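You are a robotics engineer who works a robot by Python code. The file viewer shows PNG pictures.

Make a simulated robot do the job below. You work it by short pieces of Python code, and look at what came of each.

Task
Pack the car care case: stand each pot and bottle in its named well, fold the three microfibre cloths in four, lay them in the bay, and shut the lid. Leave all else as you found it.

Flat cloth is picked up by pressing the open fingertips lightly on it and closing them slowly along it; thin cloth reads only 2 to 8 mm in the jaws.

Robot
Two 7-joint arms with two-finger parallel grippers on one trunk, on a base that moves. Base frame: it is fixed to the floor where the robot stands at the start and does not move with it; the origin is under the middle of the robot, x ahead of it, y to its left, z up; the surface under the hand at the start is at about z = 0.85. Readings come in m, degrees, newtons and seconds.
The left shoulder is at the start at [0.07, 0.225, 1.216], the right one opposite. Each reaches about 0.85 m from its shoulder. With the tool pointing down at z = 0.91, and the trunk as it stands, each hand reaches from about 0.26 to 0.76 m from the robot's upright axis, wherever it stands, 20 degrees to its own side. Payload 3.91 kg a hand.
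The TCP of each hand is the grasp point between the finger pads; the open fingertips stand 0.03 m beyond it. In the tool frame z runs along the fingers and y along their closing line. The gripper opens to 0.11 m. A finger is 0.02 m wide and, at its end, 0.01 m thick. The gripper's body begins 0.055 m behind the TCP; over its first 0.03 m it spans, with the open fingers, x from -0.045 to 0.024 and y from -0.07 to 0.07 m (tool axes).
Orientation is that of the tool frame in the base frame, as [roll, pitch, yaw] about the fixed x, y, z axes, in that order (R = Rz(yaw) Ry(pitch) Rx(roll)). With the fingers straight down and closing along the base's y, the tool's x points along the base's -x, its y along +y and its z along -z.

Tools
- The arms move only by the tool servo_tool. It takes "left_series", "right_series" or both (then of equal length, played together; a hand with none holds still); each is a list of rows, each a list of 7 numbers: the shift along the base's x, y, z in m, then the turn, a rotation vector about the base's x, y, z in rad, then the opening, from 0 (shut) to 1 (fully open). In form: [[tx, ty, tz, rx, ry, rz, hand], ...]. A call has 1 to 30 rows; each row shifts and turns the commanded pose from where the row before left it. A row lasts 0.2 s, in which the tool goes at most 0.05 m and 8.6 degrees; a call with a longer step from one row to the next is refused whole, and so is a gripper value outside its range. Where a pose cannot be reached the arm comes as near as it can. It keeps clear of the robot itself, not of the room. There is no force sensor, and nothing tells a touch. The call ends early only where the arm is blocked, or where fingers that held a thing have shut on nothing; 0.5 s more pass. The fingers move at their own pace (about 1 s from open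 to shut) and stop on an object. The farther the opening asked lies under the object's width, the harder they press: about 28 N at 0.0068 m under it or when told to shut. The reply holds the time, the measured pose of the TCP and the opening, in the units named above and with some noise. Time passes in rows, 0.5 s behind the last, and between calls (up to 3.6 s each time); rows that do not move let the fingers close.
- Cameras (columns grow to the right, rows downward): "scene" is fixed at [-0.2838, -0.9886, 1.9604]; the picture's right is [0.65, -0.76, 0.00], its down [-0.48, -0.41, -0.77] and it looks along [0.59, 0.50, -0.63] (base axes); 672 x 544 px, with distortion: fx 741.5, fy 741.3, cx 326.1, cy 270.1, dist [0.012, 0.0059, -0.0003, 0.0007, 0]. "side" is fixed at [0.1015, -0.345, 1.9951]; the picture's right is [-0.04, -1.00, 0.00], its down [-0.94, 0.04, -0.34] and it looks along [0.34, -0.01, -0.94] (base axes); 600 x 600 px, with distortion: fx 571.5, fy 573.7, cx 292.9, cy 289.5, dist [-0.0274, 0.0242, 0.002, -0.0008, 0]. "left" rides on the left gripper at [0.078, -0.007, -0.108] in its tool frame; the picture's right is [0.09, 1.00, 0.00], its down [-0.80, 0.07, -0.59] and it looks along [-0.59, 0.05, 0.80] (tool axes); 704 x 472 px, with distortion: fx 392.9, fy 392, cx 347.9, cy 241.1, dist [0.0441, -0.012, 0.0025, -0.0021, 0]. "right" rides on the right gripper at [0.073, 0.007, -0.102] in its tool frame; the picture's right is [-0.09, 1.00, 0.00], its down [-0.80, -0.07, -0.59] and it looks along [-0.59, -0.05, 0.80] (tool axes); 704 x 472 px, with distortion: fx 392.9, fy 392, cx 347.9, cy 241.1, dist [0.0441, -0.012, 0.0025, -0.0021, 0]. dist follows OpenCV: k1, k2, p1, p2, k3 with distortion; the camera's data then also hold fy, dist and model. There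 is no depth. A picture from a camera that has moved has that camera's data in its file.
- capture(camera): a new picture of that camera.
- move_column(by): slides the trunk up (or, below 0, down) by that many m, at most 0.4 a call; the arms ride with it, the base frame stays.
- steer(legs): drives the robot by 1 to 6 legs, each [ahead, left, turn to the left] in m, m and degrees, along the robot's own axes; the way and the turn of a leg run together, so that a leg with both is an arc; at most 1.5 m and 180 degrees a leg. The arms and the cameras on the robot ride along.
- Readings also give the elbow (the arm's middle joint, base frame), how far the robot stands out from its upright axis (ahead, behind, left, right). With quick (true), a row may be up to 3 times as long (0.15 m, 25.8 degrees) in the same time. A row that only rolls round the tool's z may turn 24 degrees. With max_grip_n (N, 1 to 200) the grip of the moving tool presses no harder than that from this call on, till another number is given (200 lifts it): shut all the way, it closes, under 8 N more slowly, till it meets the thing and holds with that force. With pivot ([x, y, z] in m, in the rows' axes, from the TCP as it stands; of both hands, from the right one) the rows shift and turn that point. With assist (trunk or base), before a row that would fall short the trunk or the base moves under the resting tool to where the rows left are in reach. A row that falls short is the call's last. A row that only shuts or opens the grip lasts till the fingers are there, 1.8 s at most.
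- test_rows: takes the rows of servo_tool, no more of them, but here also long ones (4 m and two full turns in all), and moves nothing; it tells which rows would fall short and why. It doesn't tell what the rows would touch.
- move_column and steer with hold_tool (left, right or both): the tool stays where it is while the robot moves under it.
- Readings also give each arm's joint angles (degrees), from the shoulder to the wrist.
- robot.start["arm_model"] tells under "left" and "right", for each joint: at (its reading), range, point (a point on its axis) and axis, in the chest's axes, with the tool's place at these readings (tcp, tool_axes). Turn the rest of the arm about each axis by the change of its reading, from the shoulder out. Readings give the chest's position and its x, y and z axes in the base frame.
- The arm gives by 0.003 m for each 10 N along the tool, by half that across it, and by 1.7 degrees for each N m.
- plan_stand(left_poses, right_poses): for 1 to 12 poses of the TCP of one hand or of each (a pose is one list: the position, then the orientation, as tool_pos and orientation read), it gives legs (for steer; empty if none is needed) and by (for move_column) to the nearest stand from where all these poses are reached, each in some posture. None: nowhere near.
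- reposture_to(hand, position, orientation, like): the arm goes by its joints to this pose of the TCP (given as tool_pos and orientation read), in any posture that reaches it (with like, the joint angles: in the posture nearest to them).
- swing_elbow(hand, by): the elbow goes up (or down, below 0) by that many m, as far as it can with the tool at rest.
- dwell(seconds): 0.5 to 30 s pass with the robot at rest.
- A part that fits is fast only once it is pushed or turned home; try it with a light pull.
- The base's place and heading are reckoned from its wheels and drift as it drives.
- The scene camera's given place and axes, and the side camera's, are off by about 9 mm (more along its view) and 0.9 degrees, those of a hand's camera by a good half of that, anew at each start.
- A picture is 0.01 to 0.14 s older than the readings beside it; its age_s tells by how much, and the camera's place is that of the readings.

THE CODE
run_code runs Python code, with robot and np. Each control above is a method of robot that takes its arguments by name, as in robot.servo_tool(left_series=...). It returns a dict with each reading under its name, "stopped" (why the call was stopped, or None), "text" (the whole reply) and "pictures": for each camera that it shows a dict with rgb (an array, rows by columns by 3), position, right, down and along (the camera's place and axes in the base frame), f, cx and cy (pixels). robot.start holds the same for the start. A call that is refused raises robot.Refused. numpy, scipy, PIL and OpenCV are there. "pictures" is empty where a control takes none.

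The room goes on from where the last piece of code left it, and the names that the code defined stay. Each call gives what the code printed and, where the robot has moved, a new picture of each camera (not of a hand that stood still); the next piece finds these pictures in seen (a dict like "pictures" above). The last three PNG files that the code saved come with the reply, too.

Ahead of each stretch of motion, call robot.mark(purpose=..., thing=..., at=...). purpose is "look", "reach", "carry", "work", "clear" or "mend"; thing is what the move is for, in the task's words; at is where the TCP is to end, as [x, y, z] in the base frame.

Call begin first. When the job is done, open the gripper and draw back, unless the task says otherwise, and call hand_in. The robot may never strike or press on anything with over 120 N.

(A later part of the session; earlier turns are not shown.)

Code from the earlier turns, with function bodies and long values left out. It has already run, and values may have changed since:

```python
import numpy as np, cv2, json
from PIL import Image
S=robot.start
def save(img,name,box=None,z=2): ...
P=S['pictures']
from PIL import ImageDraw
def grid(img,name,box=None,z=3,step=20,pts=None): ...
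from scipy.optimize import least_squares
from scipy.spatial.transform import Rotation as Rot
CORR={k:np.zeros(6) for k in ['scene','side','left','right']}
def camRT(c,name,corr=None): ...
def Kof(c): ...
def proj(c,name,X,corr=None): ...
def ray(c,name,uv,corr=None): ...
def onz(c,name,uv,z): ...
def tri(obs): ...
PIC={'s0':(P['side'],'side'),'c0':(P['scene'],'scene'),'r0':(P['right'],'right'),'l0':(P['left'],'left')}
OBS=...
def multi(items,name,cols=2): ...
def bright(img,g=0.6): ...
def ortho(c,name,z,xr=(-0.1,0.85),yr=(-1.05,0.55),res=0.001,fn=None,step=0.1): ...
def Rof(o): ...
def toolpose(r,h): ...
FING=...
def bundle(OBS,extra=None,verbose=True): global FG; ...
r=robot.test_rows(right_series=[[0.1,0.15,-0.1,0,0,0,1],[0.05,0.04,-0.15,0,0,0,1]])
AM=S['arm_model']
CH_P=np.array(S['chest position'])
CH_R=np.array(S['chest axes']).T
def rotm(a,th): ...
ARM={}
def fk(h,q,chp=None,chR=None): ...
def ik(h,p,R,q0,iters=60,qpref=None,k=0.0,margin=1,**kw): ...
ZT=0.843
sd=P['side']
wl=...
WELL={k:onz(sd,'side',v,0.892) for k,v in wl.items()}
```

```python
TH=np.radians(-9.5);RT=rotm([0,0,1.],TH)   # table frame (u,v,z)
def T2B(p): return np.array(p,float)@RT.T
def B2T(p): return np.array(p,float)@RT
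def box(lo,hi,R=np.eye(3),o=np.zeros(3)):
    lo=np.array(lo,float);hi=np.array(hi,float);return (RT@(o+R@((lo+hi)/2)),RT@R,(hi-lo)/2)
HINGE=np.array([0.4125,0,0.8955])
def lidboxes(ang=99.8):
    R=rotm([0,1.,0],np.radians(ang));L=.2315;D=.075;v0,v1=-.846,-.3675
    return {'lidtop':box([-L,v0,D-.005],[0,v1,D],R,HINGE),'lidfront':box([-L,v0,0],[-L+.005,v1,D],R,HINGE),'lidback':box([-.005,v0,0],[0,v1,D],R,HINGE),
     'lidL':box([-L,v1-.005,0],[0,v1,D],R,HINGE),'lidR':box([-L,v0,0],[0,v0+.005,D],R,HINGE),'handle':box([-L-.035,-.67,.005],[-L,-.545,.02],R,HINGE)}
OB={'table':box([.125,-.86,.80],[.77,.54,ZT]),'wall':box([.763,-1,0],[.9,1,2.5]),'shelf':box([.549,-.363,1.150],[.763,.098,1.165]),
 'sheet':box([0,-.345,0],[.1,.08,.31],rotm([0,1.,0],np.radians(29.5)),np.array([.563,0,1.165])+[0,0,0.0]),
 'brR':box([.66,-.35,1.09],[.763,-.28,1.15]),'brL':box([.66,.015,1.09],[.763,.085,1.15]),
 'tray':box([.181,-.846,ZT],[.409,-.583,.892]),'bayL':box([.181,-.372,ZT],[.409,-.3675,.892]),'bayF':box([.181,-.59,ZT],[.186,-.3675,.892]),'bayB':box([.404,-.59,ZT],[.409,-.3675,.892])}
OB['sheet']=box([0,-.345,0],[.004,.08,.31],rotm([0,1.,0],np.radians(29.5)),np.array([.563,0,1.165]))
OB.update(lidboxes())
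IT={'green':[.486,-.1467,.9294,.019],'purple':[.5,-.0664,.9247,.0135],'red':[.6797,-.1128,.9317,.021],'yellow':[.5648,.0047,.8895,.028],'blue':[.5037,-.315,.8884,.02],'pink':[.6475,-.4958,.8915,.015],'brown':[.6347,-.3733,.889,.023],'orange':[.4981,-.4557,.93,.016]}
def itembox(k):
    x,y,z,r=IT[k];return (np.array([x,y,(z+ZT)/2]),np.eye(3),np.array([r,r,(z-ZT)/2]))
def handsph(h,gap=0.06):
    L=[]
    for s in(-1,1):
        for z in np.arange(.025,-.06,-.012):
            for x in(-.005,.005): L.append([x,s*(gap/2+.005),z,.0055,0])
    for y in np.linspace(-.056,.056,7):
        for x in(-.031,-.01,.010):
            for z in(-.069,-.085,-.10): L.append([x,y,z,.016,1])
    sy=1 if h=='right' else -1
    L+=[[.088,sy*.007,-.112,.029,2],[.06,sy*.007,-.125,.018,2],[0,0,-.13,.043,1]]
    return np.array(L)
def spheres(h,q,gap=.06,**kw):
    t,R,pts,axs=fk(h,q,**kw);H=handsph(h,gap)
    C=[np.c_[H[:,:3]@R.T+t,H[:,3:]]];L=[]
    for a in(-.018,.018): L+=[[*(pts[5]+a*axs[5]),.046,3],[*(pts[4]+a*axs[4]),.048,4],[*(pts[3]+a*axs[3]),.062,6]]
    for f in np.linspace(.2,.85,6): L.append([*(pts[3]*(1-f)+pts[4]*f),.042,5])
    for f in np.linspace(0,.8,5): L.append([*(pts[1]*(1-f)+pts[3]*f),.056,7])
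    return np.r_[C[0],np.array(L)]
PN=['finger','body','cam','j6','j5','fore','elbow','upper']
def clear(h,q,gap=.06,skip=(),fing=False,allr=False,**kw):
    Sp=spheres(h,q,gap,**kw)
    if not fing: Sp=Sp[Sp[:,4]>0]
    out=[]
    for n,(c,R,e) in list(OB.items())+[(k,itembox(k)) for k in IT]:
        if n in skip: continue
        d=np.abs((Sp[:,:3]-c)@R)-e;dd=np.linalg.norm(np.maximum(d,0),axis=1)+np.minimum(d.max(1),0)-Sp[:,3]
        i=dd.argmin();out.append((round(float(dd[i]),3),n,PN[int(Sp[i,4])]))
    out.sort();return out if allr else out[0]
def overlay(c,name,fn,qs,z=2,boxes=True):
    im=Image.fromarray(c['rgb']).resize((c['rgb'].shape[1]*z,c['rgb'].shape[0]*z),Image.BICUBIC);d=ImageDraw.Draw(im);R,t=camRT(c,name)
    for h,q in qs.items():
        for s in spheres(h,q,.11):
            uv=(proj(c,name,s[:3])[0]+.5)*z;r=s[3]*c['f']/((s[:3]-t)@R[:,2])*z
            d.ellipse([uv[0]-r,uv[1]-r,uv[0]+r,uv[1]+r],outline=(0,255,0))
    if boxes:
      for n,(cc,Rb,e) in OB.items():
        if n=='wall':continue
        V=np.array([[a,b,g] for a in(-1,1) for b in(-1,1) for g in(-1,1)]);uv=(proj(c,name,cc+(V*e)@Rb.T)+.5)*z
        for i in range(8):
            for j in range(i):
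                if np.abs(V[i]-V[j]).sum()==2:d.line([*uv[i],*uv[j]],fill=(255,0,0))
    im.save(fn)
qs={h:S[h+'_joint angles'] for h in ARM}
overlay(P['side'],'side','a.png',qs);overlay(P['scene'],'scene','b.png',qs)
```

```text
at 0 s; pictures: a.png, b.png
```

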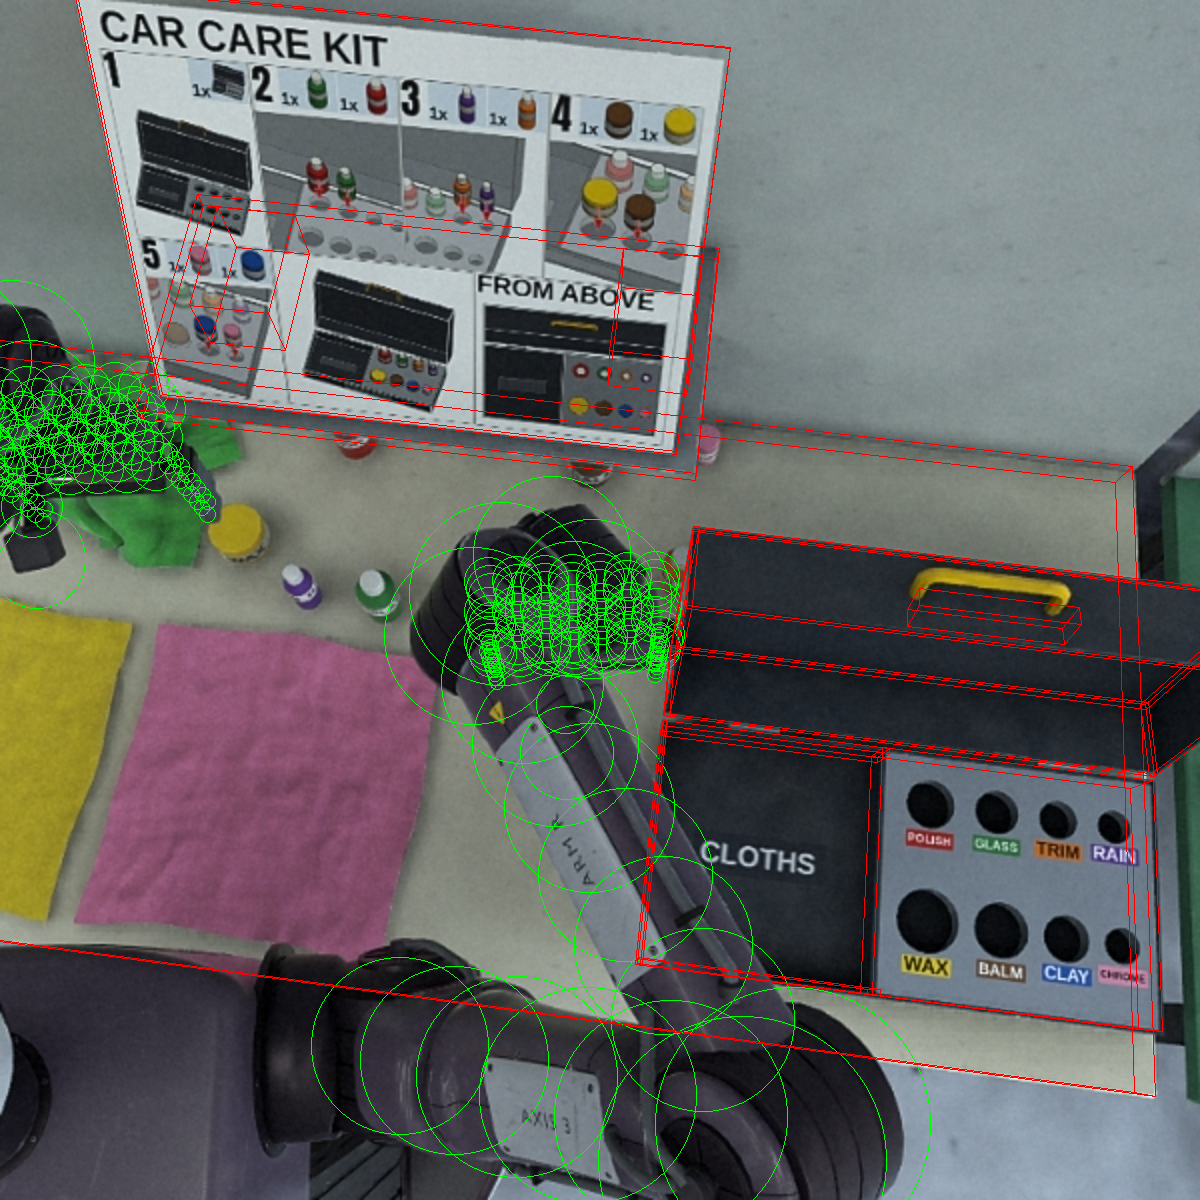

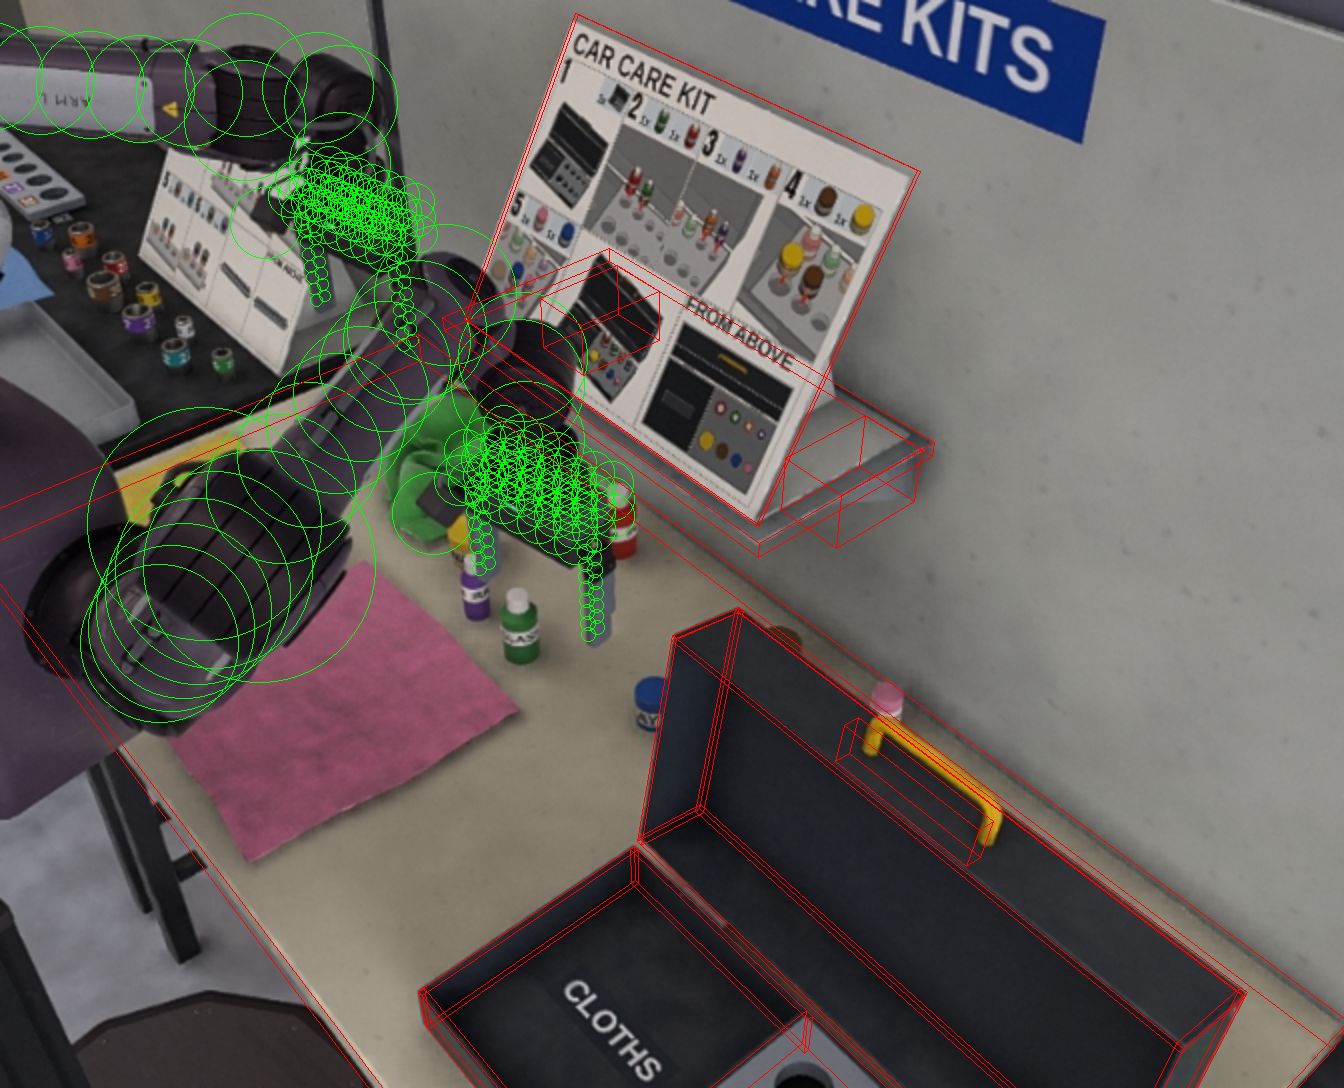

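```python
OB['handle']=box([-.2315-.035,-.67,.025],[-.2315,-.545,.045],rotm([0,1.,0],np.radians(99.8)),HINGE)
R0=np.diag([-1.,1,-1])
def ori(az,tilt,roll=0):
    # az: where the fingers lean to, in table frame; roll about tool z
    return RT@rotm([0,0,1.],np.radians(az))@rotm([0,1.,0],-np.radians(tilt))@R0@rotm([0,0,1.],np.radians(roll))
def sols(h,p,R,n=30,seed=0,**kw):
    rs=np.random.RandomState(seed);rng=ARM[h]['rng'];out=[]
    for i in range(n):
        q0=np.array([rs.uniform(-40,100),rs.uniform(0,110),rs.uniform(-90,90),rs.uniform(30,120),0,rs.uniform(-90,60),rs.uniform(-100,100)])
        q,e=ik(h,p,R,q0,iters=40,**kw)
        if e<1e-3: out.append(q)
    return out
def report(h,p,R,skip=(),n=14,gap=.05,**kw):
    L=[]
    for q in sols(h,p,R,n,**kw):
        t,_,pts,_=fk(h,q,**kw);L.append((round(pts[3][2],2),np.round(B2T(pts[3]),2).tolist(),np.round(q).astype(int).tolist(),clear(h,q,gap,skip,**kw)))
    L.sort();last=None
    for l in L:
        if last is None or l[0]-last>0.025: print('   ',*l[1:]);last=l[0]
import time;t0=time.time()
def gpose(k,az,tilt,depth=.013,pos=None):
    R=ori(az,tilt);top=np.array(IT[k][:3]) if pos is None else np.array(pos)
    c=top-[0,0,depth/2]   # middle of the held part
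    s=(0.03-(depth/2-0.01*np.sin(np.radians(tilt)))/np.cos(np.radians(tilt)))
    return c-R[:,2]*s,R
for k,az,tl in [('green',15,25),('red',15,35),('purple',20,25),('orange',-40,35),('brown',-10,35),('yellow',25,30),('pink',-30,40),('blue',0,25)]:
    print(k,az,tl);report('right',*gpose(k,az,tl),skip=(k,))
for k,az,tl in [('green',-70,25),('purple',-70,25),('pink',-90,40),('yellow',-90,30)]:
    print('well',k,az,tl);report('right',*gpose(k,az,tl,pos=[*WELL[k][:2],IT[k][2]+.006+(.012 if k in('pink','yellow') else 0)]),skip=(k,))
print(time.time()-t0)
```

```text
green 15 25
    [0.14, -0.21, 0.92] [3, 1, -12, 125, -5, -103, 11] (0.012, 'table', 'elbow')
    [0.21, -0.29, 0.95] [15, 21, -35, 122, 52, -106, -17] (0.026, 'bayL', 'elbow')
    [0.27, -0.33, 0.99] [30, 31, -53, 119, 81, -114, -28] (0.039, 'bayL', 'elbow')
    [0.35, -0.38, 1.17] [78, 48, -80, 119, -83, -29, 151] (0.046, 'lidfront', 'elbow')
red 15 35
    [0.26, -0.17, 0.96] [29, -2, -14, 87, 3, -82, 6] (-0.002, 'shelf', 'j6')
    [0.26, -0.09, 0.99] [34, -18, -9, 80, 59, -73, -54] (-0.009, 'shelf', 'j6')
    [0.35, -0.26, 1.05] [52, 20, -37, 78, -68, -59, 96] (-0.05, 'shelf', 'j5')
purple 20 25
    [0.17, -0.19, 0.92] [9, 0, -22, 117, -8, -101, 20] (0.017, 'table', 'elbow')
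    [0.24, -0.25, 0.95] [22, 14, -45, 114, 51, -105, -13] (0.036, 'table', 'elbow')
    [0.3, -0.27, 1.0] [38, 21, -63, 110, 83, -114, -28] (0.056, 'green', 'body')
    [0.39, -0.31, 1.18] [83, 33, -87, 110, -80, -29, 153] (0.034, 'lidL', 'elbow')
orange -40 35
    [0.15, -0.33, 0.94] [1, 24, 10, 116, 8, -94, 35] (-0.018, 'lidtop', 'body')
    [0.17, -0.37, 0.97] [5, 35, -5, 112, 53, -97, 7] (-0.018, 'lidtop', 'body')
    [0.21, -0.4, 1.01] [13, 44, -20, 108, 83, -103, -10] (-0.018, 'lidtop', 'body')
    [0.25, -0.47, 1.18] [68, 74, -72, 108, -83, -41, 170] (-0.018, 'lidtop', 'body')
brown -10 35
    [0.22, -0.25, 0.94] [18, 11, 10, 93, -10, -78, 19] (0.03, 'blue', 'cam')
    [0.27, -0.12, 0.98] [33, -13, 22, 87, 61, -64, -66] (0.018, 'shelf', 'j5')
    [0.26, -0.36, 1.01] [27, 36, -9, 87, -62, -63, 88] (0.002, 'lidL', 'fore')
    [0.28, -0.4, 1.06] [36, 48, -27, 86, -63, -52, 104] (-0.011, 'shelf', 'j5')
yellow 25 30
    [0.21, -0.18, 0.94] [18, -1, -29, 99, -9, -87, 24] (0.023, 'purple', 'body')
    [0.2, -0.07, 0.97] [21, -22, -28, 88, 83, -74, -70] (0.023, 'purple', 'body')
pink -30 40
    [0.25, -0.29, 0.96] [23, 19, 7, 81, 14, -71, 15] (0.023, 'brR', 'j6')
    [0.3, -0.17, 0.99] [37, -3, 27, 76, 51, -55, -43] (0.009, 'brR', 'j6')
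    [0.32, -0.13, 1.02] [45, -11, 40, 75, 53, -46, -58] (0.008, 'brR', 'j6')
    [0.27, -0.41, 1.06] [36, 50, -25, 76, -50, -57, 102] (-0.043, 'lidL', 'fore')
    [0.39, -0.16, 1.3] [110, -3, 146, 81, 9, -2, -139] (-0.023, 'shelf', 'fore')
blue 0 25
    [0.14, -0.23, 0.92] [2, 4, 6, 118, 22, -95, -17] (0.011, 'table', 'elbow')
    [0.2, -0.31, 0.95] [11, 24, -16, 111, 83, -105, -52] (0.013, 'bayL', 'elbow')
    [0.24, -0.44, 1.09] [31, 60, -30, 111, -83, -40, 128] (0.03, 'shelf', 'j5')
    [0.28, -0.45, 1.26] [-65, 116, 46, 115, -52, -20, 144] (0.04, 'shelf', 'j5')
well green -70 25
    [0.15, -0.35, 0.95] [4, 25, 65, 98, 8, -98, 5] (0.004, 'bayF', 'elbow')
    [0.14, -0.41, 0.99] [-5, 40, 47, 87, 82, -107, -46] (0.038, 'bayF', 'elbow')
    [0.38, -0.31, 1.12] [69, 24, 82, 87, 81, -32, -112] (0.034, 'lidL', 'elbow')
    [0.14, -0.46, 1.38] [7, 127, -62, 97, -30, 6, 170] (0.059, 'lidfront', 'j6')
well purple -70 25
    [0.18, -0.41, 1.01] [10, 41, 72, 70, -8, -87, 11] (0.052, 'bayF', 'elbow')
    [0.24, -0.41, 1.04] [28, 45, 62, 59, 62, -78, -56] (0.03, 'lidfront', 'j5')
    [0.13, -0.48, 1.09] [166, 119, -110, 53, -74, -61, 86] (0.055, 'lidR', 'body')
    [0.18, -0.48, 1.34] [-9, 118, -61, 69, -17, 22, 169] (0.055, 'lidR', 'body')
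well pink -90 40
    [0.08, -0.37, 0.96] [-12, 27, 75, 88, -1, -76, 30] (0.034, 'tray', 'cam')
    [0.24, -0.35, 0.99] [25, 28, 80, 82, 58, -57, -52] (0.027, 'bayL', 'elbow')
    [0.29, -0.34, 1.02] [40, 29, 86, 82, 58, -46, -67] (0.034, 'tray', 'cam')
    [0.2, -0.46, 1.36] [-16, 123, -71, 88, -12, -4, -163] (0.034, 'tray', 'cam')
well yellow -90 30
    [0.02, -0.3, 0.94] [-21, 11, 61, 120, 27, -96, 19] (0.066, 'table', 'elbow')
    [0.0, -0.35, 0.97] [-29, 20, 52, 117, 63, -100, -1] (0.073, 'bayF', 'body')
    [-0.01, -0.39, 1.0] [-36, 28, 47, 114, 83, -106, -11] (0.073, 'bayF', 'body')
    [0.35, -0.24, 1.04] [53, 9, 84, 114, 83, -38, -99] (0.073, 'bayF', 'body')
    [0.06, -0.46, 1.37] [29, 130, -78, 119, -44, -17, -171] (0.073, 'bayF', 'body')
    [0.15, -0.43, 1.42] [0, 136, -69, 120, -26, -11, -160] (0.073, 'bayF', 'body')
0.7373342514038086
at 0 s; pictures: none, as the robot has not moved
```

```python
QN=np.array([20,20,0,95,0,-80,0.])
def family(h,p,R,q0=QN,**kw):
    # elbow-down family, by joint 5
    q,e=ik(h,p,R,q0,iters=50,**kw)
    if e>1e-3: return []
    out=[q]
    for sg in(-1,1):
        qq=q.copy();prev=None
        for i in range(25):
            t,Rt,pts,axs=fk(h,qq,**kw);J=np.r_[np.cross(axs,t-pts).T,0.3*axs.T];n=np.linalg.svd(J)[2][-1]
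            if prev is None: n=n*np.sign(n[4])*sg
            elif n@prev<0:n=-n
            prev=n;qn,e=ik(h,p,R,qq+n*14,iters=10,**kw)
            if e>1e-3 or np.abs(qn-qq).max()<3 or fk(h,qn,**kw)[2][3][2]>(kw.get('chp',CH_P)[2]-.02): break
            qq=qn;out.append(qq) if sg>0 else out.insert(0,qq)
    return out
def scan(k,azs,tls,dzs,pos=None,gap=.05,top=4,extra=()):
    for dz in dzs:
        kw=dict(chp=CH_P+[0,0,dz]);L=[]
        for az in azs:
            for tl in tls:
                F=family('right',*gpose(k,az,tl,pos=pos),**kw)
                if not F: continue
                cs=[clear('right',q,gap,(k,)+tuple(extra),**kw) for q in F]
                i=int(np.argmin([np.sum(((q-ARM['right']['rng'].mean(1))/np.ptp(ARM['right']['rng'],axis=1))**2) for q in F]))
                L.append((cs[i][0],az,tl,cs[i][1:],np.round(F[i]).astype(int).tolist(),'worst',min(cs),'best',max(cs)[0]))
        L.sort(reverse=True);print(k,dz)
        for l in L[:top]:print('    ',*l)
scan('orange',[-50,-65,-80,-95],[25,35,45,55],[0,.07,.12],extra=('blue',),top=3)
scan('red',[0,15,30],[35,42,50,57],[0,.07,.12],extra=('green',),top=3)
scan('pink',[-25,-35,-45,-60],[35,42,50],[0,.07,.12],extra=('orange','brown'),top=3)
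scan('brown',[0,-15,-30],[30,37,45],[0,.07,.12],extra=('orange',),top=3)
```

```text
orange 0
     0.02 -65 55 ('lidL', 'body') [21, 58, -39, 109, 15, -106, 89] worst (0.016, 'bayL', 'elbow') best 0.02
     0.005 -65 45 ('lidL', 'body') [12, 47, -19, 109, 13, -106, 78] worst (0.005, 'lidL', 'body') best 0.005
     -0.001 -50 55 ('lidL', 'body') [5, 62, -27, 117, 19, -93, 78] worst (-0.001, 'lidL', 'body') best -0.001
orange 0.07
     0.039 -80 55 ('lidL', 'body') [27, 47, -46, 92, 11, -110, 104] worst (0.029, 'shelf', 'j5') best 0.039
     0.02 -65 55 ('lidL', 'body') [22, 56, -48, 101, 17, -100, 95] worst (0.02, 'lidL', 'body') best 0.02
     0.012 -80 45 ('shelf', 'j6') [19, 43, -29, 94, 11, -107, 95] worst (0.012, 'shelf', 'j5') best 0.016
orange 0.12
     0.039 -80 55 ('lidL', 'body') [27, 44, -50, 85, 11, -105, 108] worst (0.002, 'shelf', 'j5') best 0.039
     0.039 -95 55 ('shelf', 'j6') [32, 37, -46, 73, 10, -112, 113] worst (0.006, 'shelf', 'j5') best 0.039
     0.02 -65 55 ('lidL', 'body') [23, 53, -55, 94, 19, -95, 99] worst (0.016, 'shelf', 'j5') best 0.02
red 0
     0.044 30 57 ('shelf', 'j6') [37, 38, -43, 96, -28, -38, 64] worst (0.026, 'shelf', 'j5') best 0.045
     0.02 15 50 ('purple', 'cam') [29, 21, -30, 95, -22, -63, 52] worst (-0.013, 'shelf', 'j5') best 0.02
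     0.014 15 57 ('purple', 'cam') [29, 28, -39, 98, -8, -56, 51] worst (0.014, 'purple', 'cam') best 0.014
red 0.07
     0.045 30 57 ('shelf', 'j6') [31, 35, -46, 89, -16, -32, 55] worst (0.021, 'shelf', 'j5') best 0.057
     0.022 30 50 ('shelf', 'j5') [34, 32, -42, 87, -29, -38, 59] worst (-0.009, 'shelf', 'j5') best 0.036
     0.02 15 50 ('purple', 'cam') [29, 24, -39, 89, -11, -54, 51] worst (-0.013, 'shelf', 'j5') best 0.02
red 0.12
     0.047 30 57 ('shelf', 'j6') [27, 30, -44, 82, -11, -28, 46] worst (0.019, 'shelf', 'j5') best 0.057
     0.025 30 50 ('shelf', 'j5') [30, 28, -41, 81, -22, -34, 50] worst (-0.014, 'shelf', 'j5') best 0.036
     0.02 15 50 ('purple', 'cam') [28, 24, -45, 82, -5, -47, 50] worst (-0.013, 'shelf', 'j5') best 0.02
pink 0
     0.011 -35 42 ('lidL', 'j5') [22, 28, -2, 81, 1, -72, 42] worst (-0.044, 'lidL', 'fore') best 0.025
     0.01 -45 50 ('lidL', 'fore') [27, 39, -24, 80, 8, -74, 63] worst (-0.023, 'lidL', 'fore') best 0.015
     0.009 -45 42 ('brR', 'j6') [27, 31, -12, 77, 9, -77, 49] worst (-0.032, 'lidL', 'fore') best 0.015
pink 0.07
     0.015 -45 50 ('blue', 'cam') [26, 37, -30, 71, 12, -66, 65] worst (-0.016, 'shelf', 'fore') best 0.015
     0.01 -35 42 ('lidL', 'j5') [21, 28, -6, 73, 3, -63, 45] worst (-0.036, 'lidL', 'fore') best 0.026
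     0.008 -35 50 ('lidL', 'fore') [19, 37, -20, 76, 7, -58, 58] worst (-0.028, 'lidL', 'fore') best 0.017
pink 0.12
     0.015 -45 50 ('blue', 'cam') [27, 34, -34, 62, 14, -59, 67] worst (-0.019, 'shelf', 'fore') best 0.015
     0.013 -35 50 ('lidL', 'j5') [21, 35, -25, 67, 10, -52, 59] worst (-0.018, 'lidL', 'fore') best 0.017
     0.008 -45 42 ('brR', 'j6') [26, 27, -18, 61, 12, -61, 54] worst (-0.037, 'shelf', 'fore') best 0.015
brown 0
     0.032 0 30 ('shelf', 'j6') [23, 3, 18, 90, -5, -83, -4] worst (-0.037, 'shelf', 'j5') best 0.032
     0.031 -30 37 ('bayL', 'elbow') [21, 24, -11, 91, 3, -83, 45] worst (-0.03, 'shelf', 'j5') best 0.031
     0.03 -15 30 ('shelf', 'j6') [22, 12, 6, 90, -2, -84, 19] worst (-0.041, 'shelf', 'j5') best 0.032
brown 0.07
     0.031 -30 37 ('blue', 'cam') [19, 24, -15, 84, 6, -73, 47] worst (-0.029, 'shelf', 'j5') best 0.031
     0.028 -15 30 ('shelf', 'j6') [19, 15, 4, 83, -11, -74, 31] worst (-0.041, 'shelf', 'j5') best 0.032
     0.026 -30 30 ('shelf', 'j6') [21, 19, -7, 80, 0, -78, 43] worst (-0.044, 'shelf', 'j5') best 0.032
brown 0.12
     0.031 -30 37 ('blue', 'cam') [20, 27, -21, 77, -1, -66, 59] worst (-0.032, 'shelf', 'j5') best 0.031
     0.025 -15 37 ('blue', 'cam') [16, 30, -15, 79, -17, -57, 58] worst (-0.027, 'shelf', 'j5') best 0.025
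     0.024 -30 30 ('shelf', 'j5') [21, 19, -10, 73, 1, -71, 45] worst (-0.045, 'shelf', 'j5') best 0.029
at 0 s; pictures: none, as the robot has not moved
```

```python
def jpath(h,q0,q1,n=20,show=True,**kw):
    q0=np.array(q0,float);q1=np.array(q1,float);a=fk(h,q0,**kw)[0];b=fk(h,q1,**kw)[0];w=(9,);dev=0
    for f in np.linspace(0,1,n+1):
        q=q0*(1-f)+q1*f;t,R,pts,_=fk(h,q,**kw);c=clear(h,q,.11,fing=True,**kw);w=min(w,c)
        s=np.clip((t-a)@(b-a)/((b-a)@(b-a)),0,1);dev=max(dev,np.linalg.norm(t-a-s*(b-a)))
        if show: print(round(f,2),B2T(t).round(3),B2T(pts[3]).round(2),c)
    return w,dev
kw=dict(chp=CH_P+[0,0,.08])
qr=np.array(S['right_joint angles'])
for az,tl,back,up in [(15,25,.10,.03),(10,25,.14,.05),(0,25,.16,.04)]:
    p,R=gpose('green',az,tl);p=p-R[:,2]*back+[0,0,up]
    F=family('right',p,R,**kw)
    print(az,tl,B2T(p))
    for q in F[::2]: print('   ',np.round(q),B2T(fk('right',q,**kw)[2][3]).round(2),jpath('right',qr,q,show=False,**kw))
```

```text
15 25 [ 0.4515 -0.0784  1.0684]
    [   1.  -22.    3.  134.  -44. -114.   25.] [ 0.11 -0.1   1.02] ((-0.013, 'shelf', 'finger'), np.float64(0.12981793453771942))
    [   0.  -10.   -5.  135.  -24. -112.   18.] [ 0.12 -0.15  1.  ] ((-0.013, 'shelf', 'finger'), np.float64(0.13855760247590088))
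    [   2.    2.  -13.  135.   -2. -111.   10.] [ 0.13 -0.21  1.  ] ((-0.013, 'shelf', 'finger'), np.float64(0.15555518963308848))
    [   6.   14.  -22.  135.   20. -112.    2.] [ 0.16 -0.27  1.01] ((-0.013, 'shelf', 'finger'), np.float64(0.17736323224662703))
    [  13.   25.  -32.  134.   41. -114.   -5.] [ 0.2  -0.31  1.03] ((-0.013, 'shelf', 'finger'), np.float64(0.20051518219445597))
10 25 [ 0.4338 -0.0768  1.1247]
0 25 [ 0.4243 -0.0645  1.1328]
at 0 s; pictures: none, as the robot has not moved
```

```python
for dz in [.08,.12,.16]:
  kw=dict(chp=CH_P+[0,0,dz]);L=[]
  for u in [.30,.34,.38,.42]:
    for v in [-.1,-.17,-.25]:
      for z in [1.0,1.05,1.1]:
        for az,tl in [(15,25),(15,35),(30,35),(30,45)]:
            p=T2B([u,v,z]);R=ori(az,tl)
            for q in family('right',p,R,**kw)[::3]:
                w,dev=jpath('right',qr,q,n=14,show=False,**kw)
                L.append((w,round(dev,2),(u,v,z,az,tl),np.round(q).astype(int).tolist()))
  L.sort(reverse=True);print(dz)
  for l in L[:6]:print(l)
```

```text
0.08
((0.05, 'shelf', 'body'), np.float64(0.04), (0.42, -0.1, 1.0, 30, 45), [-23, 9, 11, 140, -61, -58, 45])
((0.05, 'lidL', 'finger'), np.float64(0.05), (0.42, -0.1, 1.0, 30, 45), [-22, 40, 0, 141, -46, -51, 65])
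((0.043, 'shelf', 'body'), np.float64(0.06), (0.42, -0.1, 1.0, 30, 45), [-21, -22, 21, 140, -69, -66, 22])
((0.04, 'lidL', 'body'), np.float64(0.11), (0.42, -0.25, 1.0, 30, 45), [-65, 54, 45, 138, -37, -16, 67])
((0.04, 'lidL', 'body'), np.float64(0.1), (0.42, -0.25, 1.0, 30, 45), [-45, 38, 39, 137, -56, -21, 61])
((0.039, 'shelf', 'body'), np.float64(0.07), (0.42, -0.1, 1.0, 15, 35), [-13, -11, 11, 138, -80, -86, 60])
0.12
((0.084, 'shelf', 'finger'), np.float64(0.12), (0.3, -0.25, 1.0, 30, 45), [-43, -13, 57, 142, -83, -20, 26])
((0.079, 'lidL', 'finger'), np.float64(0.13), (0.34, -0.25, 1.0, 30, 45), [-58, 15, 41, 141, -54, -18, 38])
((0.066, 'shelf', 'finger'), np.float64(0.12), (0.34, -0.25, 1.0, 30, 45), [-38, -5, 51, 139, -81, -25, 32])
((0.066, 'shelf', 'body'), np.float64(0.08), (0.38, -0.17, 1.0, 30, 45), [-50, 33, 18, 142, -35, -35, 44])
((0.065, 'shelf', 'body'), np.float64(0.08), (0.38, -0.17, 1.0, 30, 45), [-40, 4, 26, 141, -59, -40, 32])
((0.063, 'shelf', 'body'), np.float64(0.07), (0.38, -0.17, 1.0, 30, 45), [-62, 62, 16, 142, -11, -32, 56])
0.16
((0.092, 'shelf', 'body'), np.float64(0.12), (0.3, -0.17, 1.0, 30, 45), [-55, -21, 30, 141, -57, -31, 4])
((0.091, 'shelf', 'body'), np.float64(0.12), (0.3, -0.17, 1.0, 30, 45), [-65, 3, 18, 142, -35, -26, 12])
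((0.09, 'shelf', 'body'), np.float64(0.1), (0.3, -0.1, 1.0, 30, 45), [-64, -21, 5, 142, -31, -36, -16])
((0.088, 'shelf', 'body'), np.float64(0.14), (0.3, -0.25, 1.0, 30, 45), [-58, -1, 41, 137, -57, -16, 20])
((0.086, 'shelf', 'body'), np.float64(0.13), (0.3, -0.25, 1.0, 30, 35), [-56, 7, 39, 140, -62, -28, 32])
((0.085, 'shelf', 'body'), np.float64(0.09), (0.3, -0.1, 1.0, 30, 45), [-63, 9, -6, 142, -8, -34, -3])
at 0 s; pictures: none, as the robot has not moved
```

```python
for dz in [.08,.12,.16]:
  kw=dict(chp=CH_P+[0,0,dz]);L=[]
  for u in [.40,.43,.46]:
    for v in [-.08,-.12]:
      for z in [.975,1.0,1.03]:
        for az,tl in [(15,25),(15,35),(30,35),(5,35),(20,42)]:
            p=T2B([u,v,z]);R=ori(az,tl)
            for q in family('right',p,R,**kw)[::2]:
                if abs(q[4])>40 or q[3]>137: continue
                w,dev=jpath('right',qr,q,n=14,show=False,**kw)
                L.append((w,round(float(dev),2),(u,v,z,az,tl),np.round(q).astype(int).tolist()))
  L.sort(reverse=True);print(dz)
  for l in L[:6]:print(l)
```

```text
0.08
((0.031, 'shelf', 'body'), 0.08, (0.43, -0.08, 0.975, 20, 42), [-9, 48, -24, 136, -27, -64, 70])
((0.026, 'shelf', 'body'), 0.07, (0.43, -0.08, 0.975, 20, 42), [-18, 36, -17, 137, -19, -65, 49])
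((0.026, 'lidL', 'finger'), 0.08, (0.46, -0.12, 0.975, 20, 42), [2, 63, -27, 133, -36, -52, 89])
((0.023, 'shelf', 'body'), 0.08, (0.43, -0.08, 0.975, 15, 35), [-15, 18, -9, 134, -40, -79, 55])
((0.023, 'shelf', 'body'), 0.07, (0.43, -0.08, 0.975, 20, 42), [-23, 25, -15, 137, -7, -66, 27])
((0.022, 'shelf', 'body'), 0.12, (0.43, -0.08, 0.975, 20, 42), [-28, 1, -16, 137, 17, -66, -17])
0.12
((0.043, 'shelf', 'body'), 0.11, (0.4, -0.12, 0.975, 20, 42), [-40, -4, 0, 137, -12, -55, -2])
((0.038, 'shelf', 'finger'), 0.11, (0.4, -0.08, 0.975, 20, 42), [-38, -3, -14, 135, 13, -55, -19])
((0.038, 'shelf', 'body'), 0.08, (0.4, -0.12, 0.975, 15, 35), [-21, 48, -16, 136, -28, -64, 70])
((0.038, 'lidL', 'finger'), 0.08, (0.4, -0.12, 0.975, 30, 35), [-8, 67, -26, 135, -34, -47, 82])
((0.037, 'shelf', 'body'), 0.08, (0.43, -0.12, 1.0, 20, 42), [1, 70, -38, 136, -19, -53, 84])
((0.036, 'shelf', 'finger'), 0.13, (0.4, -0.12, 0.975, 20, 42), [-41, -22, 4, 137, -14, -56, -19])
0.16
((0.046, 'shelf', 'body'), 0.08, (0.4, -0.12, 1.0, 30, 35), [-10, 66, -28, 134, -29, -46, 76])
((0.045, 'shelf', 'body'), 0.07, (0.4, -0.12, 1.0, 30, 35), [-22, 52, -12, 133, -36, -49, 66])
((0.042, 'lidL', 'finger'), 0.11, (0.4, -0.08, 1.0, 30, 35), [11, 63, -49, 132, -30, -53, 83])
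((0.042, 'lidL', 'finger'), 0.09, (0.4, -0.12, 1.0, 30, 35), [7, 73, -47, 134, -25, -45, 82])
((0.041, 'shelf', 'finger'), 0.12, (0.4, -0.08, 1.03, 5, 35), [-3, 42, -32, 135, -39, -81, 93])
((0.041, 'shelf', 'finger'), 0.09, (0.4, -0.12, 1.0, 15, 35), [-5, 62, -36, 134, -23, -61, 83])
at 0 s; pictures: none, as the robot has not moved
```

```python
kw=dict(chp=CH_P+[0,0,.13]);L=[]
for u in [.37,.385,.40]:
  for v in [-.09,-.11]:
    for z in [.985,1.0]:
        for az,tl in [(15,30),(15,35),(22,32)]:
            p=T2B([u,v,z]);R=ori(az,tl)
            for q in family('right',p,R,**kw):
                if abs(q[4])>30 or q[3]>138: continue
                w,dev=jpath('right',qr,q,n=20,show=False,**kw)
                L.append((w,round(float(dev),2),(u,v,z,az,tl),np.round(q).astype(int).tolist()))
L.sort(reverse=True)
for l in L[:12]:print(l)
jpath('right',qr,L[0][3],**kw)
```

```text
((0.043, 'shelf', 'body'), 0.09, (0.385, -0.11, 0.985, 15, 35), [-14, 57, -28, 138, -22, -65, 77])
((0.039, 'shelf', 'body'), 0.09, (0.37, -0.09, 0.985, 15, 30), [-23, 35, -19, 138, -24, -75, 57])
((0.039, 'shelf', 'body'), 0.08, (0.385, -0.11, 0.985, 22, 32), [-33, 11, -1, 137, -30, -69, 28])
((0.039, 'lidL', 'finger'), 0.1, (0.385, -0.11, 0.985, 15, 35), [-6, 61, -35, 138, -26, -64, 85])
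((0.038, 'shelf', 'body'), 0.1, (0.385, -0.09, 0.985, 15, 35), [-8, 54, -35, 137, -19, -69, 75])
((0.038, 'shelf', 'body'), 0.09, (0.4, -0.11, 0.985, 15, 35), [-16, 50, -22, 136, -28, -65, 75])
((0.038, 'shelf', 'body'), 0.09, (0.385, -0.11, 0.985, 22, 32), [-34, 7, -2, 138, -22, -69, 18])
((0.038, 'shelf', 'body'), 0.07, (0.4, -0.11, 1.0, 15, 35), [-25, 34, -11, 138, -26, -69, 55])
((0.036, 'shelf', 'finger'), 0.11, (0.385, -0.11, 0.985, 22, 32), [-36, 3, -3, 138, -14, -70, 7])
((0.036, 'shelf', 'body'), 0.08, (0.385, -0.09, 0.985, 22, 32), [-28, 22, -10, 137, -26, -70, 38])
((0.036, 'lidL', 'finger'), 0.11, (0.385, -0.09, 0.985, 15, 35), [-2, 57, -39, 137, -26, -68, 85])
((0.035, 'shelf', 'body'), 0.09, (0.4, -0.09, 1.0, 15, 35), [-17, 39, -19, 137, -26, -71, 63])
0.0 [ 0.378 -0.287  1.308] [ 0.1  -0.41  1.57] (0.166, 'lidL', 'finger')
0.05 [ 0.393 -0.29   1.284] [ 0.11 -0.43  1.56] (0.137, 'lidL', 'finger')
0.1 [ 0.406 -0.29   1.26 ] [ 0.12 -0.44  1.54] (0.109, 'lidL', 'finger')
0.15 [ 0.419 -0.287  1.236] [ 0.13 -0.45  1.52] (0.084, 'lidL', 'finger')
0.2 [ 0.43  -0.282  1.211] [ 0.14 -0.46  1.51] (0.063, 'lidL', 'finger')
0.25 [ 0.439 -0.274  1.188] [ 0.15 -0.47  1.49] (0.052, 'lidL', 'finger')
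0.3 [ 0.447 -0.265  1.165] [ 0.16 -0.48  1.47] (0.051, 'lidL', 'finger')
0.35 [ 0.453 -0.254  1.144] [ 0.16 -0.49  1.45] (0.053, 'shelf', 'finger')
0.4 [ 0.457 -0.242  1.124] [ 0.17 -0.49  1.43] (0.049, 'shelf', 'body')
0.45 [ 0.46  -0.229  1.105] [ 0.17 -0.5   1.4 ] (0.043, 'shelf', 'body')
0.5 [ 0.461 -0.216  1.088] [ 0.17 -0.5   1.38] (0.043, 'shelf', 'body')
0.55 [ 0.461 -0.202  1.072] [ 0.18 -0.5   1.36] (0.047, 'shelf', 'body')
0.6 [ 0.459 -0.189  1.058] [ 0.17 -0.5   1.34] (0.055, 'shelf', 'body')
0.65 [ 0.455 -0.177  1.045] [ 0.17 -0.5   1.32] (0.066, 'shelf', 'body')
0.7 [ 0.45  -0.165  1.034] [ 0.17 -0.5   1.29] (0.078, 'shelf', 'body')
0.75 [ 0.444 -0.154  1.023] [ 0.16 -0.5   1.27] (0.09, 'green', 'finger')
0.8 [ 0.436 -0.144  1.014] [ 0.16 -0.49  1.25] (0.085, 'green', 'finger')
0.85 [ 0.426 -0.135  1.005] [ 0.15 -0.48  1.23] (0.083, 'green', 'finger')
0.9 [ 0.414 -0.127  0.998] [ 0.14 -0.48  1.21] (0.083, 'green', 'finger')
0.95 [ 0.4   -0.119  0.991] [ 0.13 -0.47  1.19] (0.088, 'green', 'finger')
1.0 [ 0.385 -0.112  0.985] [ 0.12 -0.46  1.18] (0.096, 'green', 'finger')
at 0 s; pictures: none, as the robot has not moved
```

```python
def eul(R): return Rot.from_matrix(R).as_euler('xyz',degrees=True).tolist()
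LOG=[];CUR={'r':S}
def upd(r,show=True):
    global CH_P,CH_R
    CUR['r']=r;LOG.append({k:v for k,v in r.items() if k!='pictures'})
    CH_P=np.array(r['chest position']);CH_R=np.array(r['chest axes']).T
    if show: print(r['text'])
    return r
p=T2B([.385,-.11,.985]);R=ori(22,32)
robot.mark(purpose='reach',thing='green GLASS bottle',at=p.tolist())
r=upd(robot.move_column(by=0.13))
q1,e=ik('right',p,R,[-33,11,-1,137,-30,-69,28]);print(q1,e,jpath('right',r['right_joint angles'],q1,show=False))
r=upd(robot.reposture_to(hand='right',position=p.tolist(),orientation=eul(R),like=q1.tolist()))
```

```text
time: 2.1
left_tool_pos: [0.4439, -0.0248, 1.3811]
left_orientation: [179.9, -0.2, 180.0]
left_finger_gap: 0.11
left_joint angles: [163.8, -4.3, -135.9, 87.0, -35.4, 75.9, -170.9]
left_elbow: [0.167, 0.188, 1.628]
right_tool_pos: [0.3292, -0.3481, 1.3055]
right_orientation: [179.9, -0.4, 179.9]
right_finger_gap: 0.11
right_joint angles: [14.4, 138.1, 7.8, 125.2, -76.9, 51.6, 128.5]
right_elbow: [0.033, -0.423, 1.569]
trunk travel left (down, up): [-0.841, 0.099]
robot x, y, heading: [0.0004, 0.0034, 0.3]
stands out: [0.49, 0.26, 0.28, 0.5]
chest position: [0.0039, -0.0024, 1.3459]
chest axes: [[1.0, 0.0, -0.0029], [0.0, 1.0, 0.0018], [0.0029, -0.0018, 1.0]]
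[-32.988   11.6697  -1.4471 137.5143 -29.24   -68.8235  28.2353] 8.112340342372553e-06 ((0.039, 'shelf', 'body'), np.float64(0.08291540469463825))
Traceback (most recent call last):
  File "code15", line 14, in <module>
    r=upd(robot.reposture_to(hand='right',position=p.tolist(),orientation=eul(R),like=q1.tolist()))
          ~~~~~~~~~~~~~~~~~~^^^^^^^^^^^^^^^^^^^^^^^^^^^^^^^^^^^^^^^^^^^^^^^^^^^^^^^^^^^^^^^^^^^^^^
Refused: it found no way there; nothing moved
at 2 s; pictures: scene, right, left, side
```

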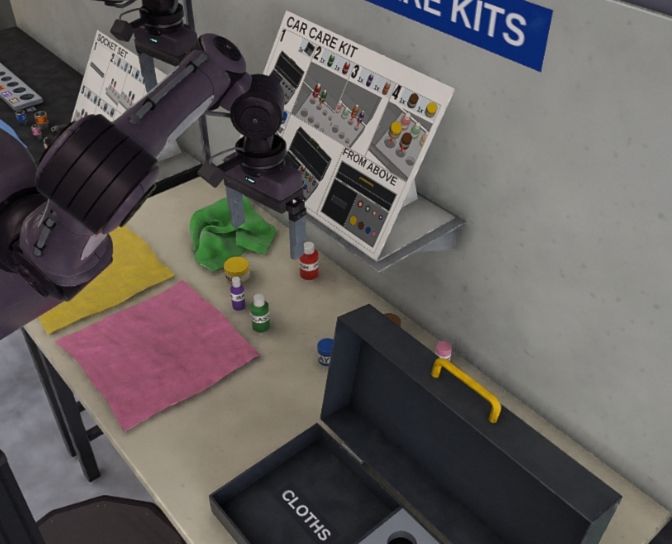

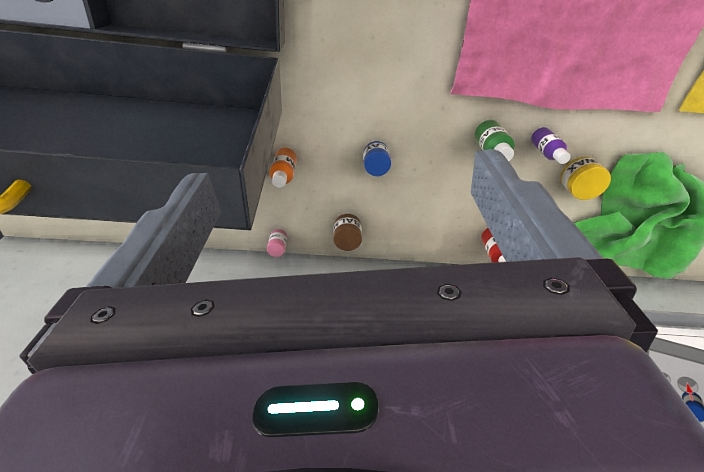

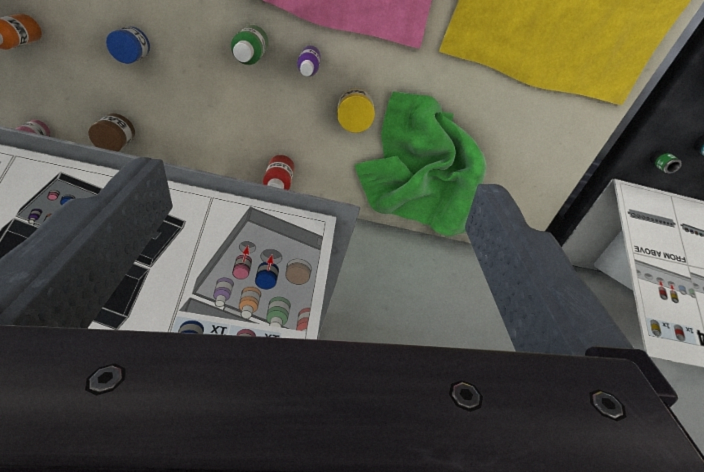

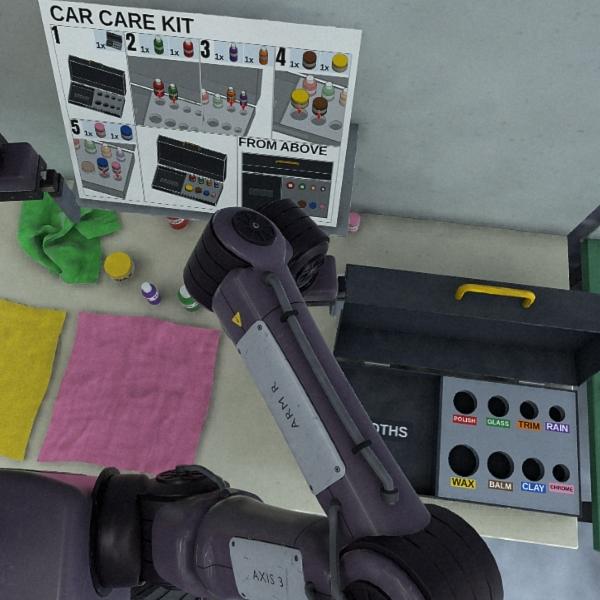

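```python
from scipy.spatial.transform import Slerp
from scipy.ndimage import gaussian_filter1d
CMD={}
def sync(h=None):
    for k in ([h] if h else ['left','right']):
        p,R=toolpose(CUR['r'],k);CMD[k]=[p,R,CMD[k][2] if k in CMD else 1.0]
sync()
def dense(start,wps,step=.045,ang=7.5,blend=.6):
    # wps: (p,R,open[,speed]); returns finely sampled poses against time in rows
    Ps=[start[0]];Rs=[start[1]];G=[start[2]];T=[0]
    for w in wps:
        p=Ps[-1] if w[0] is None else np.array(w[0],float);R=Rs[-1] if w[1] is None else w[1];g=G[-1] if w[2] is None else w[2];sp=w[3] if len(w)>3 else step
        dt=max(np.linalg.norm(p-Ps[-1])/sp,np.degrees(Rot.from_matrix(R@Rs[-1].T).magnitude())/ang,.3)
        if len(w)>4: dt=max(dt,w[4])
        Ps.append(p);Rs.append(R);G.append(g);T.append(T[-1]+dt)
    return np.array(T),np.array(Ps),Rot.from_matrix(np.array(Rs)),np.array(G)
def sample(D,n=None,blend=.6):
    T,Ps,Rs,G=D;pad=2*blend;tot=T[-1]+2*pad
    if n is None:n=int(np.ceil(tot))
    m=20;tt=np.linspace(-pad,T[-1]+pad,n*m+1);tc=np.clip(tt,0,T[-1])
    p=np.stack([np.interp(tc,T,Ps[:,i]) for i in range(3)],1);qt=Slerp(T,Rs)(tc).as_quat()
    for i in range(1,len(qt)):
        if qt[i]@qt[i-1]<0:qt[i]*=-1
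    g=np.interp(tc,T,G);sg=blend/(tt[1]-tt[0])
    if blend>0: p=gaussian_filter1d(p,sg,axis=0,mode='nearest');qt=gaussian_filter1d(qt,sg,axis=0,mode='nearest')
    out=[[p[i],Rot.from_quat(qt[i]).as_matrix(),float(g[i])] for i in range(m,n*m+1,m)]
    out[-1]=[Ps[-1],Rs[-1].as_matrix(),float(G[-1])]
    return out
def mk(h,wps,blend=.6,**k): return sample(dense(CMD[h],wps,**k),blend=blend)
def torows(start,path):
    rows=[];p,R=start[0],start[1]
    for a,B,g in path:
        rows.append([*(a-p).tolist(),*Rot.from_matrix(B@R.T).as_rotvec().tolist(),float(np.clip(g,0,1))]);p,R=a,B
    return rows
def sim(h,path,q=None,skip=(),show=True,fing=True,k=0,qpref=None,every=1):
    q=np.array(CUR['r'][h+'_joint angles'] if q is None else q,float);w=(9,)
    for i,(p,R,g) in enumerate(path):
        q,e=ik(h,p,R,q,iters=12,qpref=qpref,k=k);c=clear(h,q,max(g*.11,.02),skip,fing);w=min(w,c)
        if show and (i%every==0 or i==len(path)-1): print(i,B2T(p).round(3),np.round(q).astype(int),'elb',B2T(fk(h,q)[2][3]).round(2),c,'' if e<1e-3 else 'ERR %.3f'%e)
    return w,q
def test(**paths):
    print('test:',robot.test_rows(**{h+'_series':torows(CMD[h],pa)[:30] for h,pa in paths.items()})['text'])
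def brief(r,hs):
    for h in hs:
        p,R=toolpose(r,h);print(h,'T',B2T(p).round(4),'err mm',((p-CMD[h][0])*1000).round(1),'deg %.1f'%np.degrees(Rot.from_matrix(R@CMD[h][1].T).magnitude()),'gap',r[h+'_finger_gap'],'q',np.round(r[h+'_joint angles']).astype(int),'elb',B2T(r[h+'_elbow']).round(2),clear(h,r[h+'_joint angles']))
    print('t',r['time'],'chest',r['chest position'],'stopped',r['stopped'],{k:v for k,v in r.items() if k not in S and k!='pictures'} or '')
def go(opts={},**paths):
    n=len(next(iter(paths.values())));nc=int(np.ceil(n/30));sz=int(np.ceil(n/nc))
    for i in range(0,n,sz):
        r=upd(robot.servo_tool(**{h+'_series':torows(CMD[h],pa[i:i+sz]) for h,pa in paths.items()},**opts),False)
        for h,pa in paths.items(): CMD[h]=list(pa[i:i+sz][-1])
        bad=r['stopped'] or any(np.linalg.norm(toolpose(r,h)[0]-CMD[h][0])>.012 for h in paths)
        if bad:
            brief(r,paths);print('!!!',r['text']);[sync(h) for h in paths];raise RuntimeError('move fell short')
    brief(r,paths);return r
path=mk('right',[(T2B([.385,-.16,1.12]),ori(17,27),.7),(T2B([.42,-.085,.985]),ori(15,35),.5)])
sim('right',path);test(right=path)
```

```text
0 [ 0.382 -0.285  1.3  ] [ 14 137   8 126 -76  50 130] elb [ 0.11 -0.42  1.57] (0.157, 'lidL', 'finger') 
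1 [ 0.383 -0.268  1.275] [ 15 132   8 132 -72  44 137] elb [ 0.11 -0.43  1.55] (0.139, 'lidL', 'finger') 
2 [ 0.383 -0.243  1.24 ] [ 14 127   8 139 -67  34 145] elb [ 0.12 -0.45  1.53] (0.122, 'lidL', 'finger') 
3 [ 0.384 -0.218  1.203] [ -9 105  34 143 -83  17 148] elb [ 0.18 -0.49  1.43] (0.119, 'lidL', 'finger') ERR 0.003
4 [ 0.384 -0.192  1.166] [-49 103  67 143 -83   3 150] elb [ 0.22 -0.48  1.39] (0.117, 'shelf', 'finger') ERR 0.021
5 [ 0.386 -0.167  1.129] [-65 107  71 143 -76 -11 151] elb [ 0.25 -0.47  1.38] (0.109, 'shelf', 'body') ERR 0.029
6 [ 0.393 -0.144  1.092] [-65 114  58 143 -65 -26 154] elb [ 0.28 -0.45  1.39] (0.11, 'shelf', 'body') ERR 0.021
7 [ 0.402 -0.123  1.053] [-65 123  46 143 -54 -38 157] elb [ 0.31 -0.43  1.41] (0.125, 'green', 'finger') 
8 [ 0.412 -0.102  1.016] [-65 139  35 137 -40 -44 161] elb [ 0.35 -0.36  1.43] (0.088, 'green', 'finger') 
9 [ 0.419 -0.088  0.991] [-65 146  29 134 -30 -45 161] elb [ 0.37 -0.33  1.44] (0.067, 'green', 'finger') ERR 0.011
10 [ 0.42  -0.085  0.985] [-65 146  28 133 -27 -45 159] elb [ 0.37 -0.33  1.44] (0.064, 'green', 'finger') ERR 0.016
test: right hand would fall short: row 5, 6, 7 (row 5: joint 4, 5 at its end (1 is at the shoulder); short by 0.045 m and 6.0 degrees; another posture of the arm reaches the last pose; with assist the robot looks for a place from which the rows are in reach)
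at 2 s; pictures: scene, side
```

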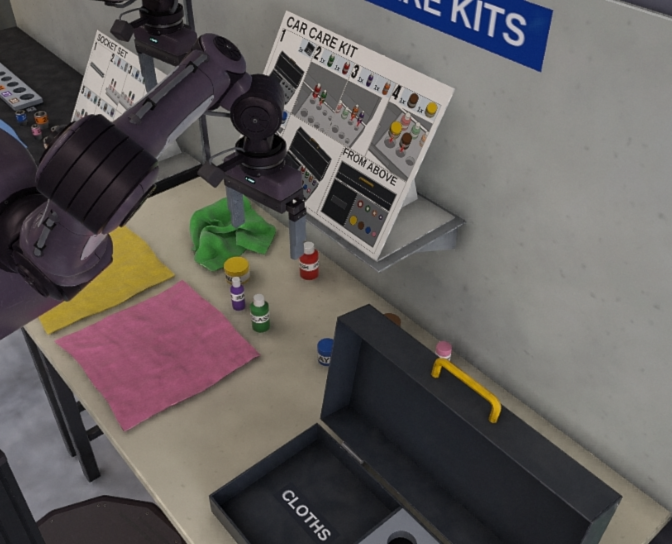

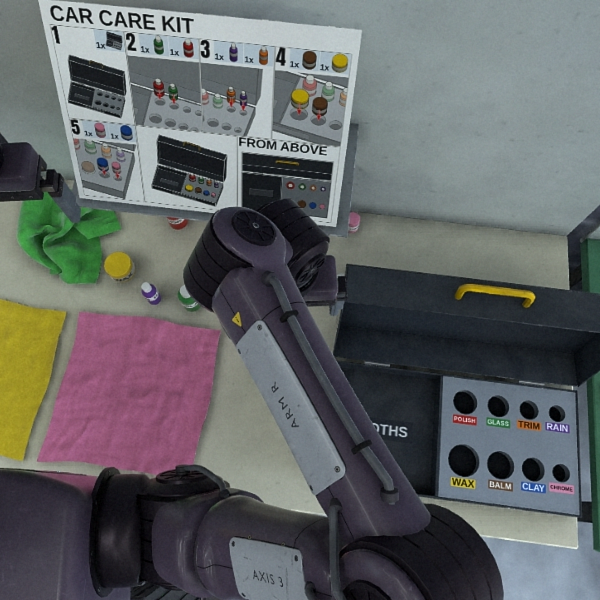

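```python
P1=dict(seen);P1['right']=robot.capture(camera='right')['pictures']['right'];r_=robot.capture(camera='left');P1['left']=r_['pictures']['left'];S1=r_
done=False
for uvz,a,like in [((.40,-.11,.985),(15,35),[-16,50,-22,136,-28,-65,75]),((.385,-.11,.985),(15,35),[-14,57,-28,138,-22,-65,77]),((.385,-.09,.985),(15,35),[-2,57,-39,137,-26,-68,85])]:
    p=T2B(uvz);R=ori(*a);q1,e=ik('right',p,R,like);w=jpath('right',CUR['r']['right_joint angles'],q1,show=False);print(q1.round(),e,w)
    if w[0][0]<.03: continue
    robot.mark(purpose='reach',thing='green GLASS bottle',at=p.tolist())
    try:
        r=upd(robot.reposture_to(hand='right',position=p.tolist(),orientation=eul(R),like=q1.tolist()));CMD['right']=[p,R,1.];done=True;break
    except robot.Refused as ex: print(ex)
```

```text
[-16.  50. -22. 136. -28. -65.  75.] 3.6328564046340552e-06 ((0.037, 'shelf', 'body'), np.float64(0.08503337961523297))
it found no way there; nothing moved
[-14.  57. -29. 138. -21. -65.  77.] 8.567121570227117e-06 ((0.042, 'shelf', 'body'), np.float64(0.09059022840846354))
it found no way there; nothing moved
[ -2.  57. -40. 137. -25. -68.  85.] 2.403461672387643e-06 ((0.036, 'lidL', 'finger'), np.float64(0.10789102803114609))
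it found no way there; nothing moved
at 2 s; pictures: scene, side
```

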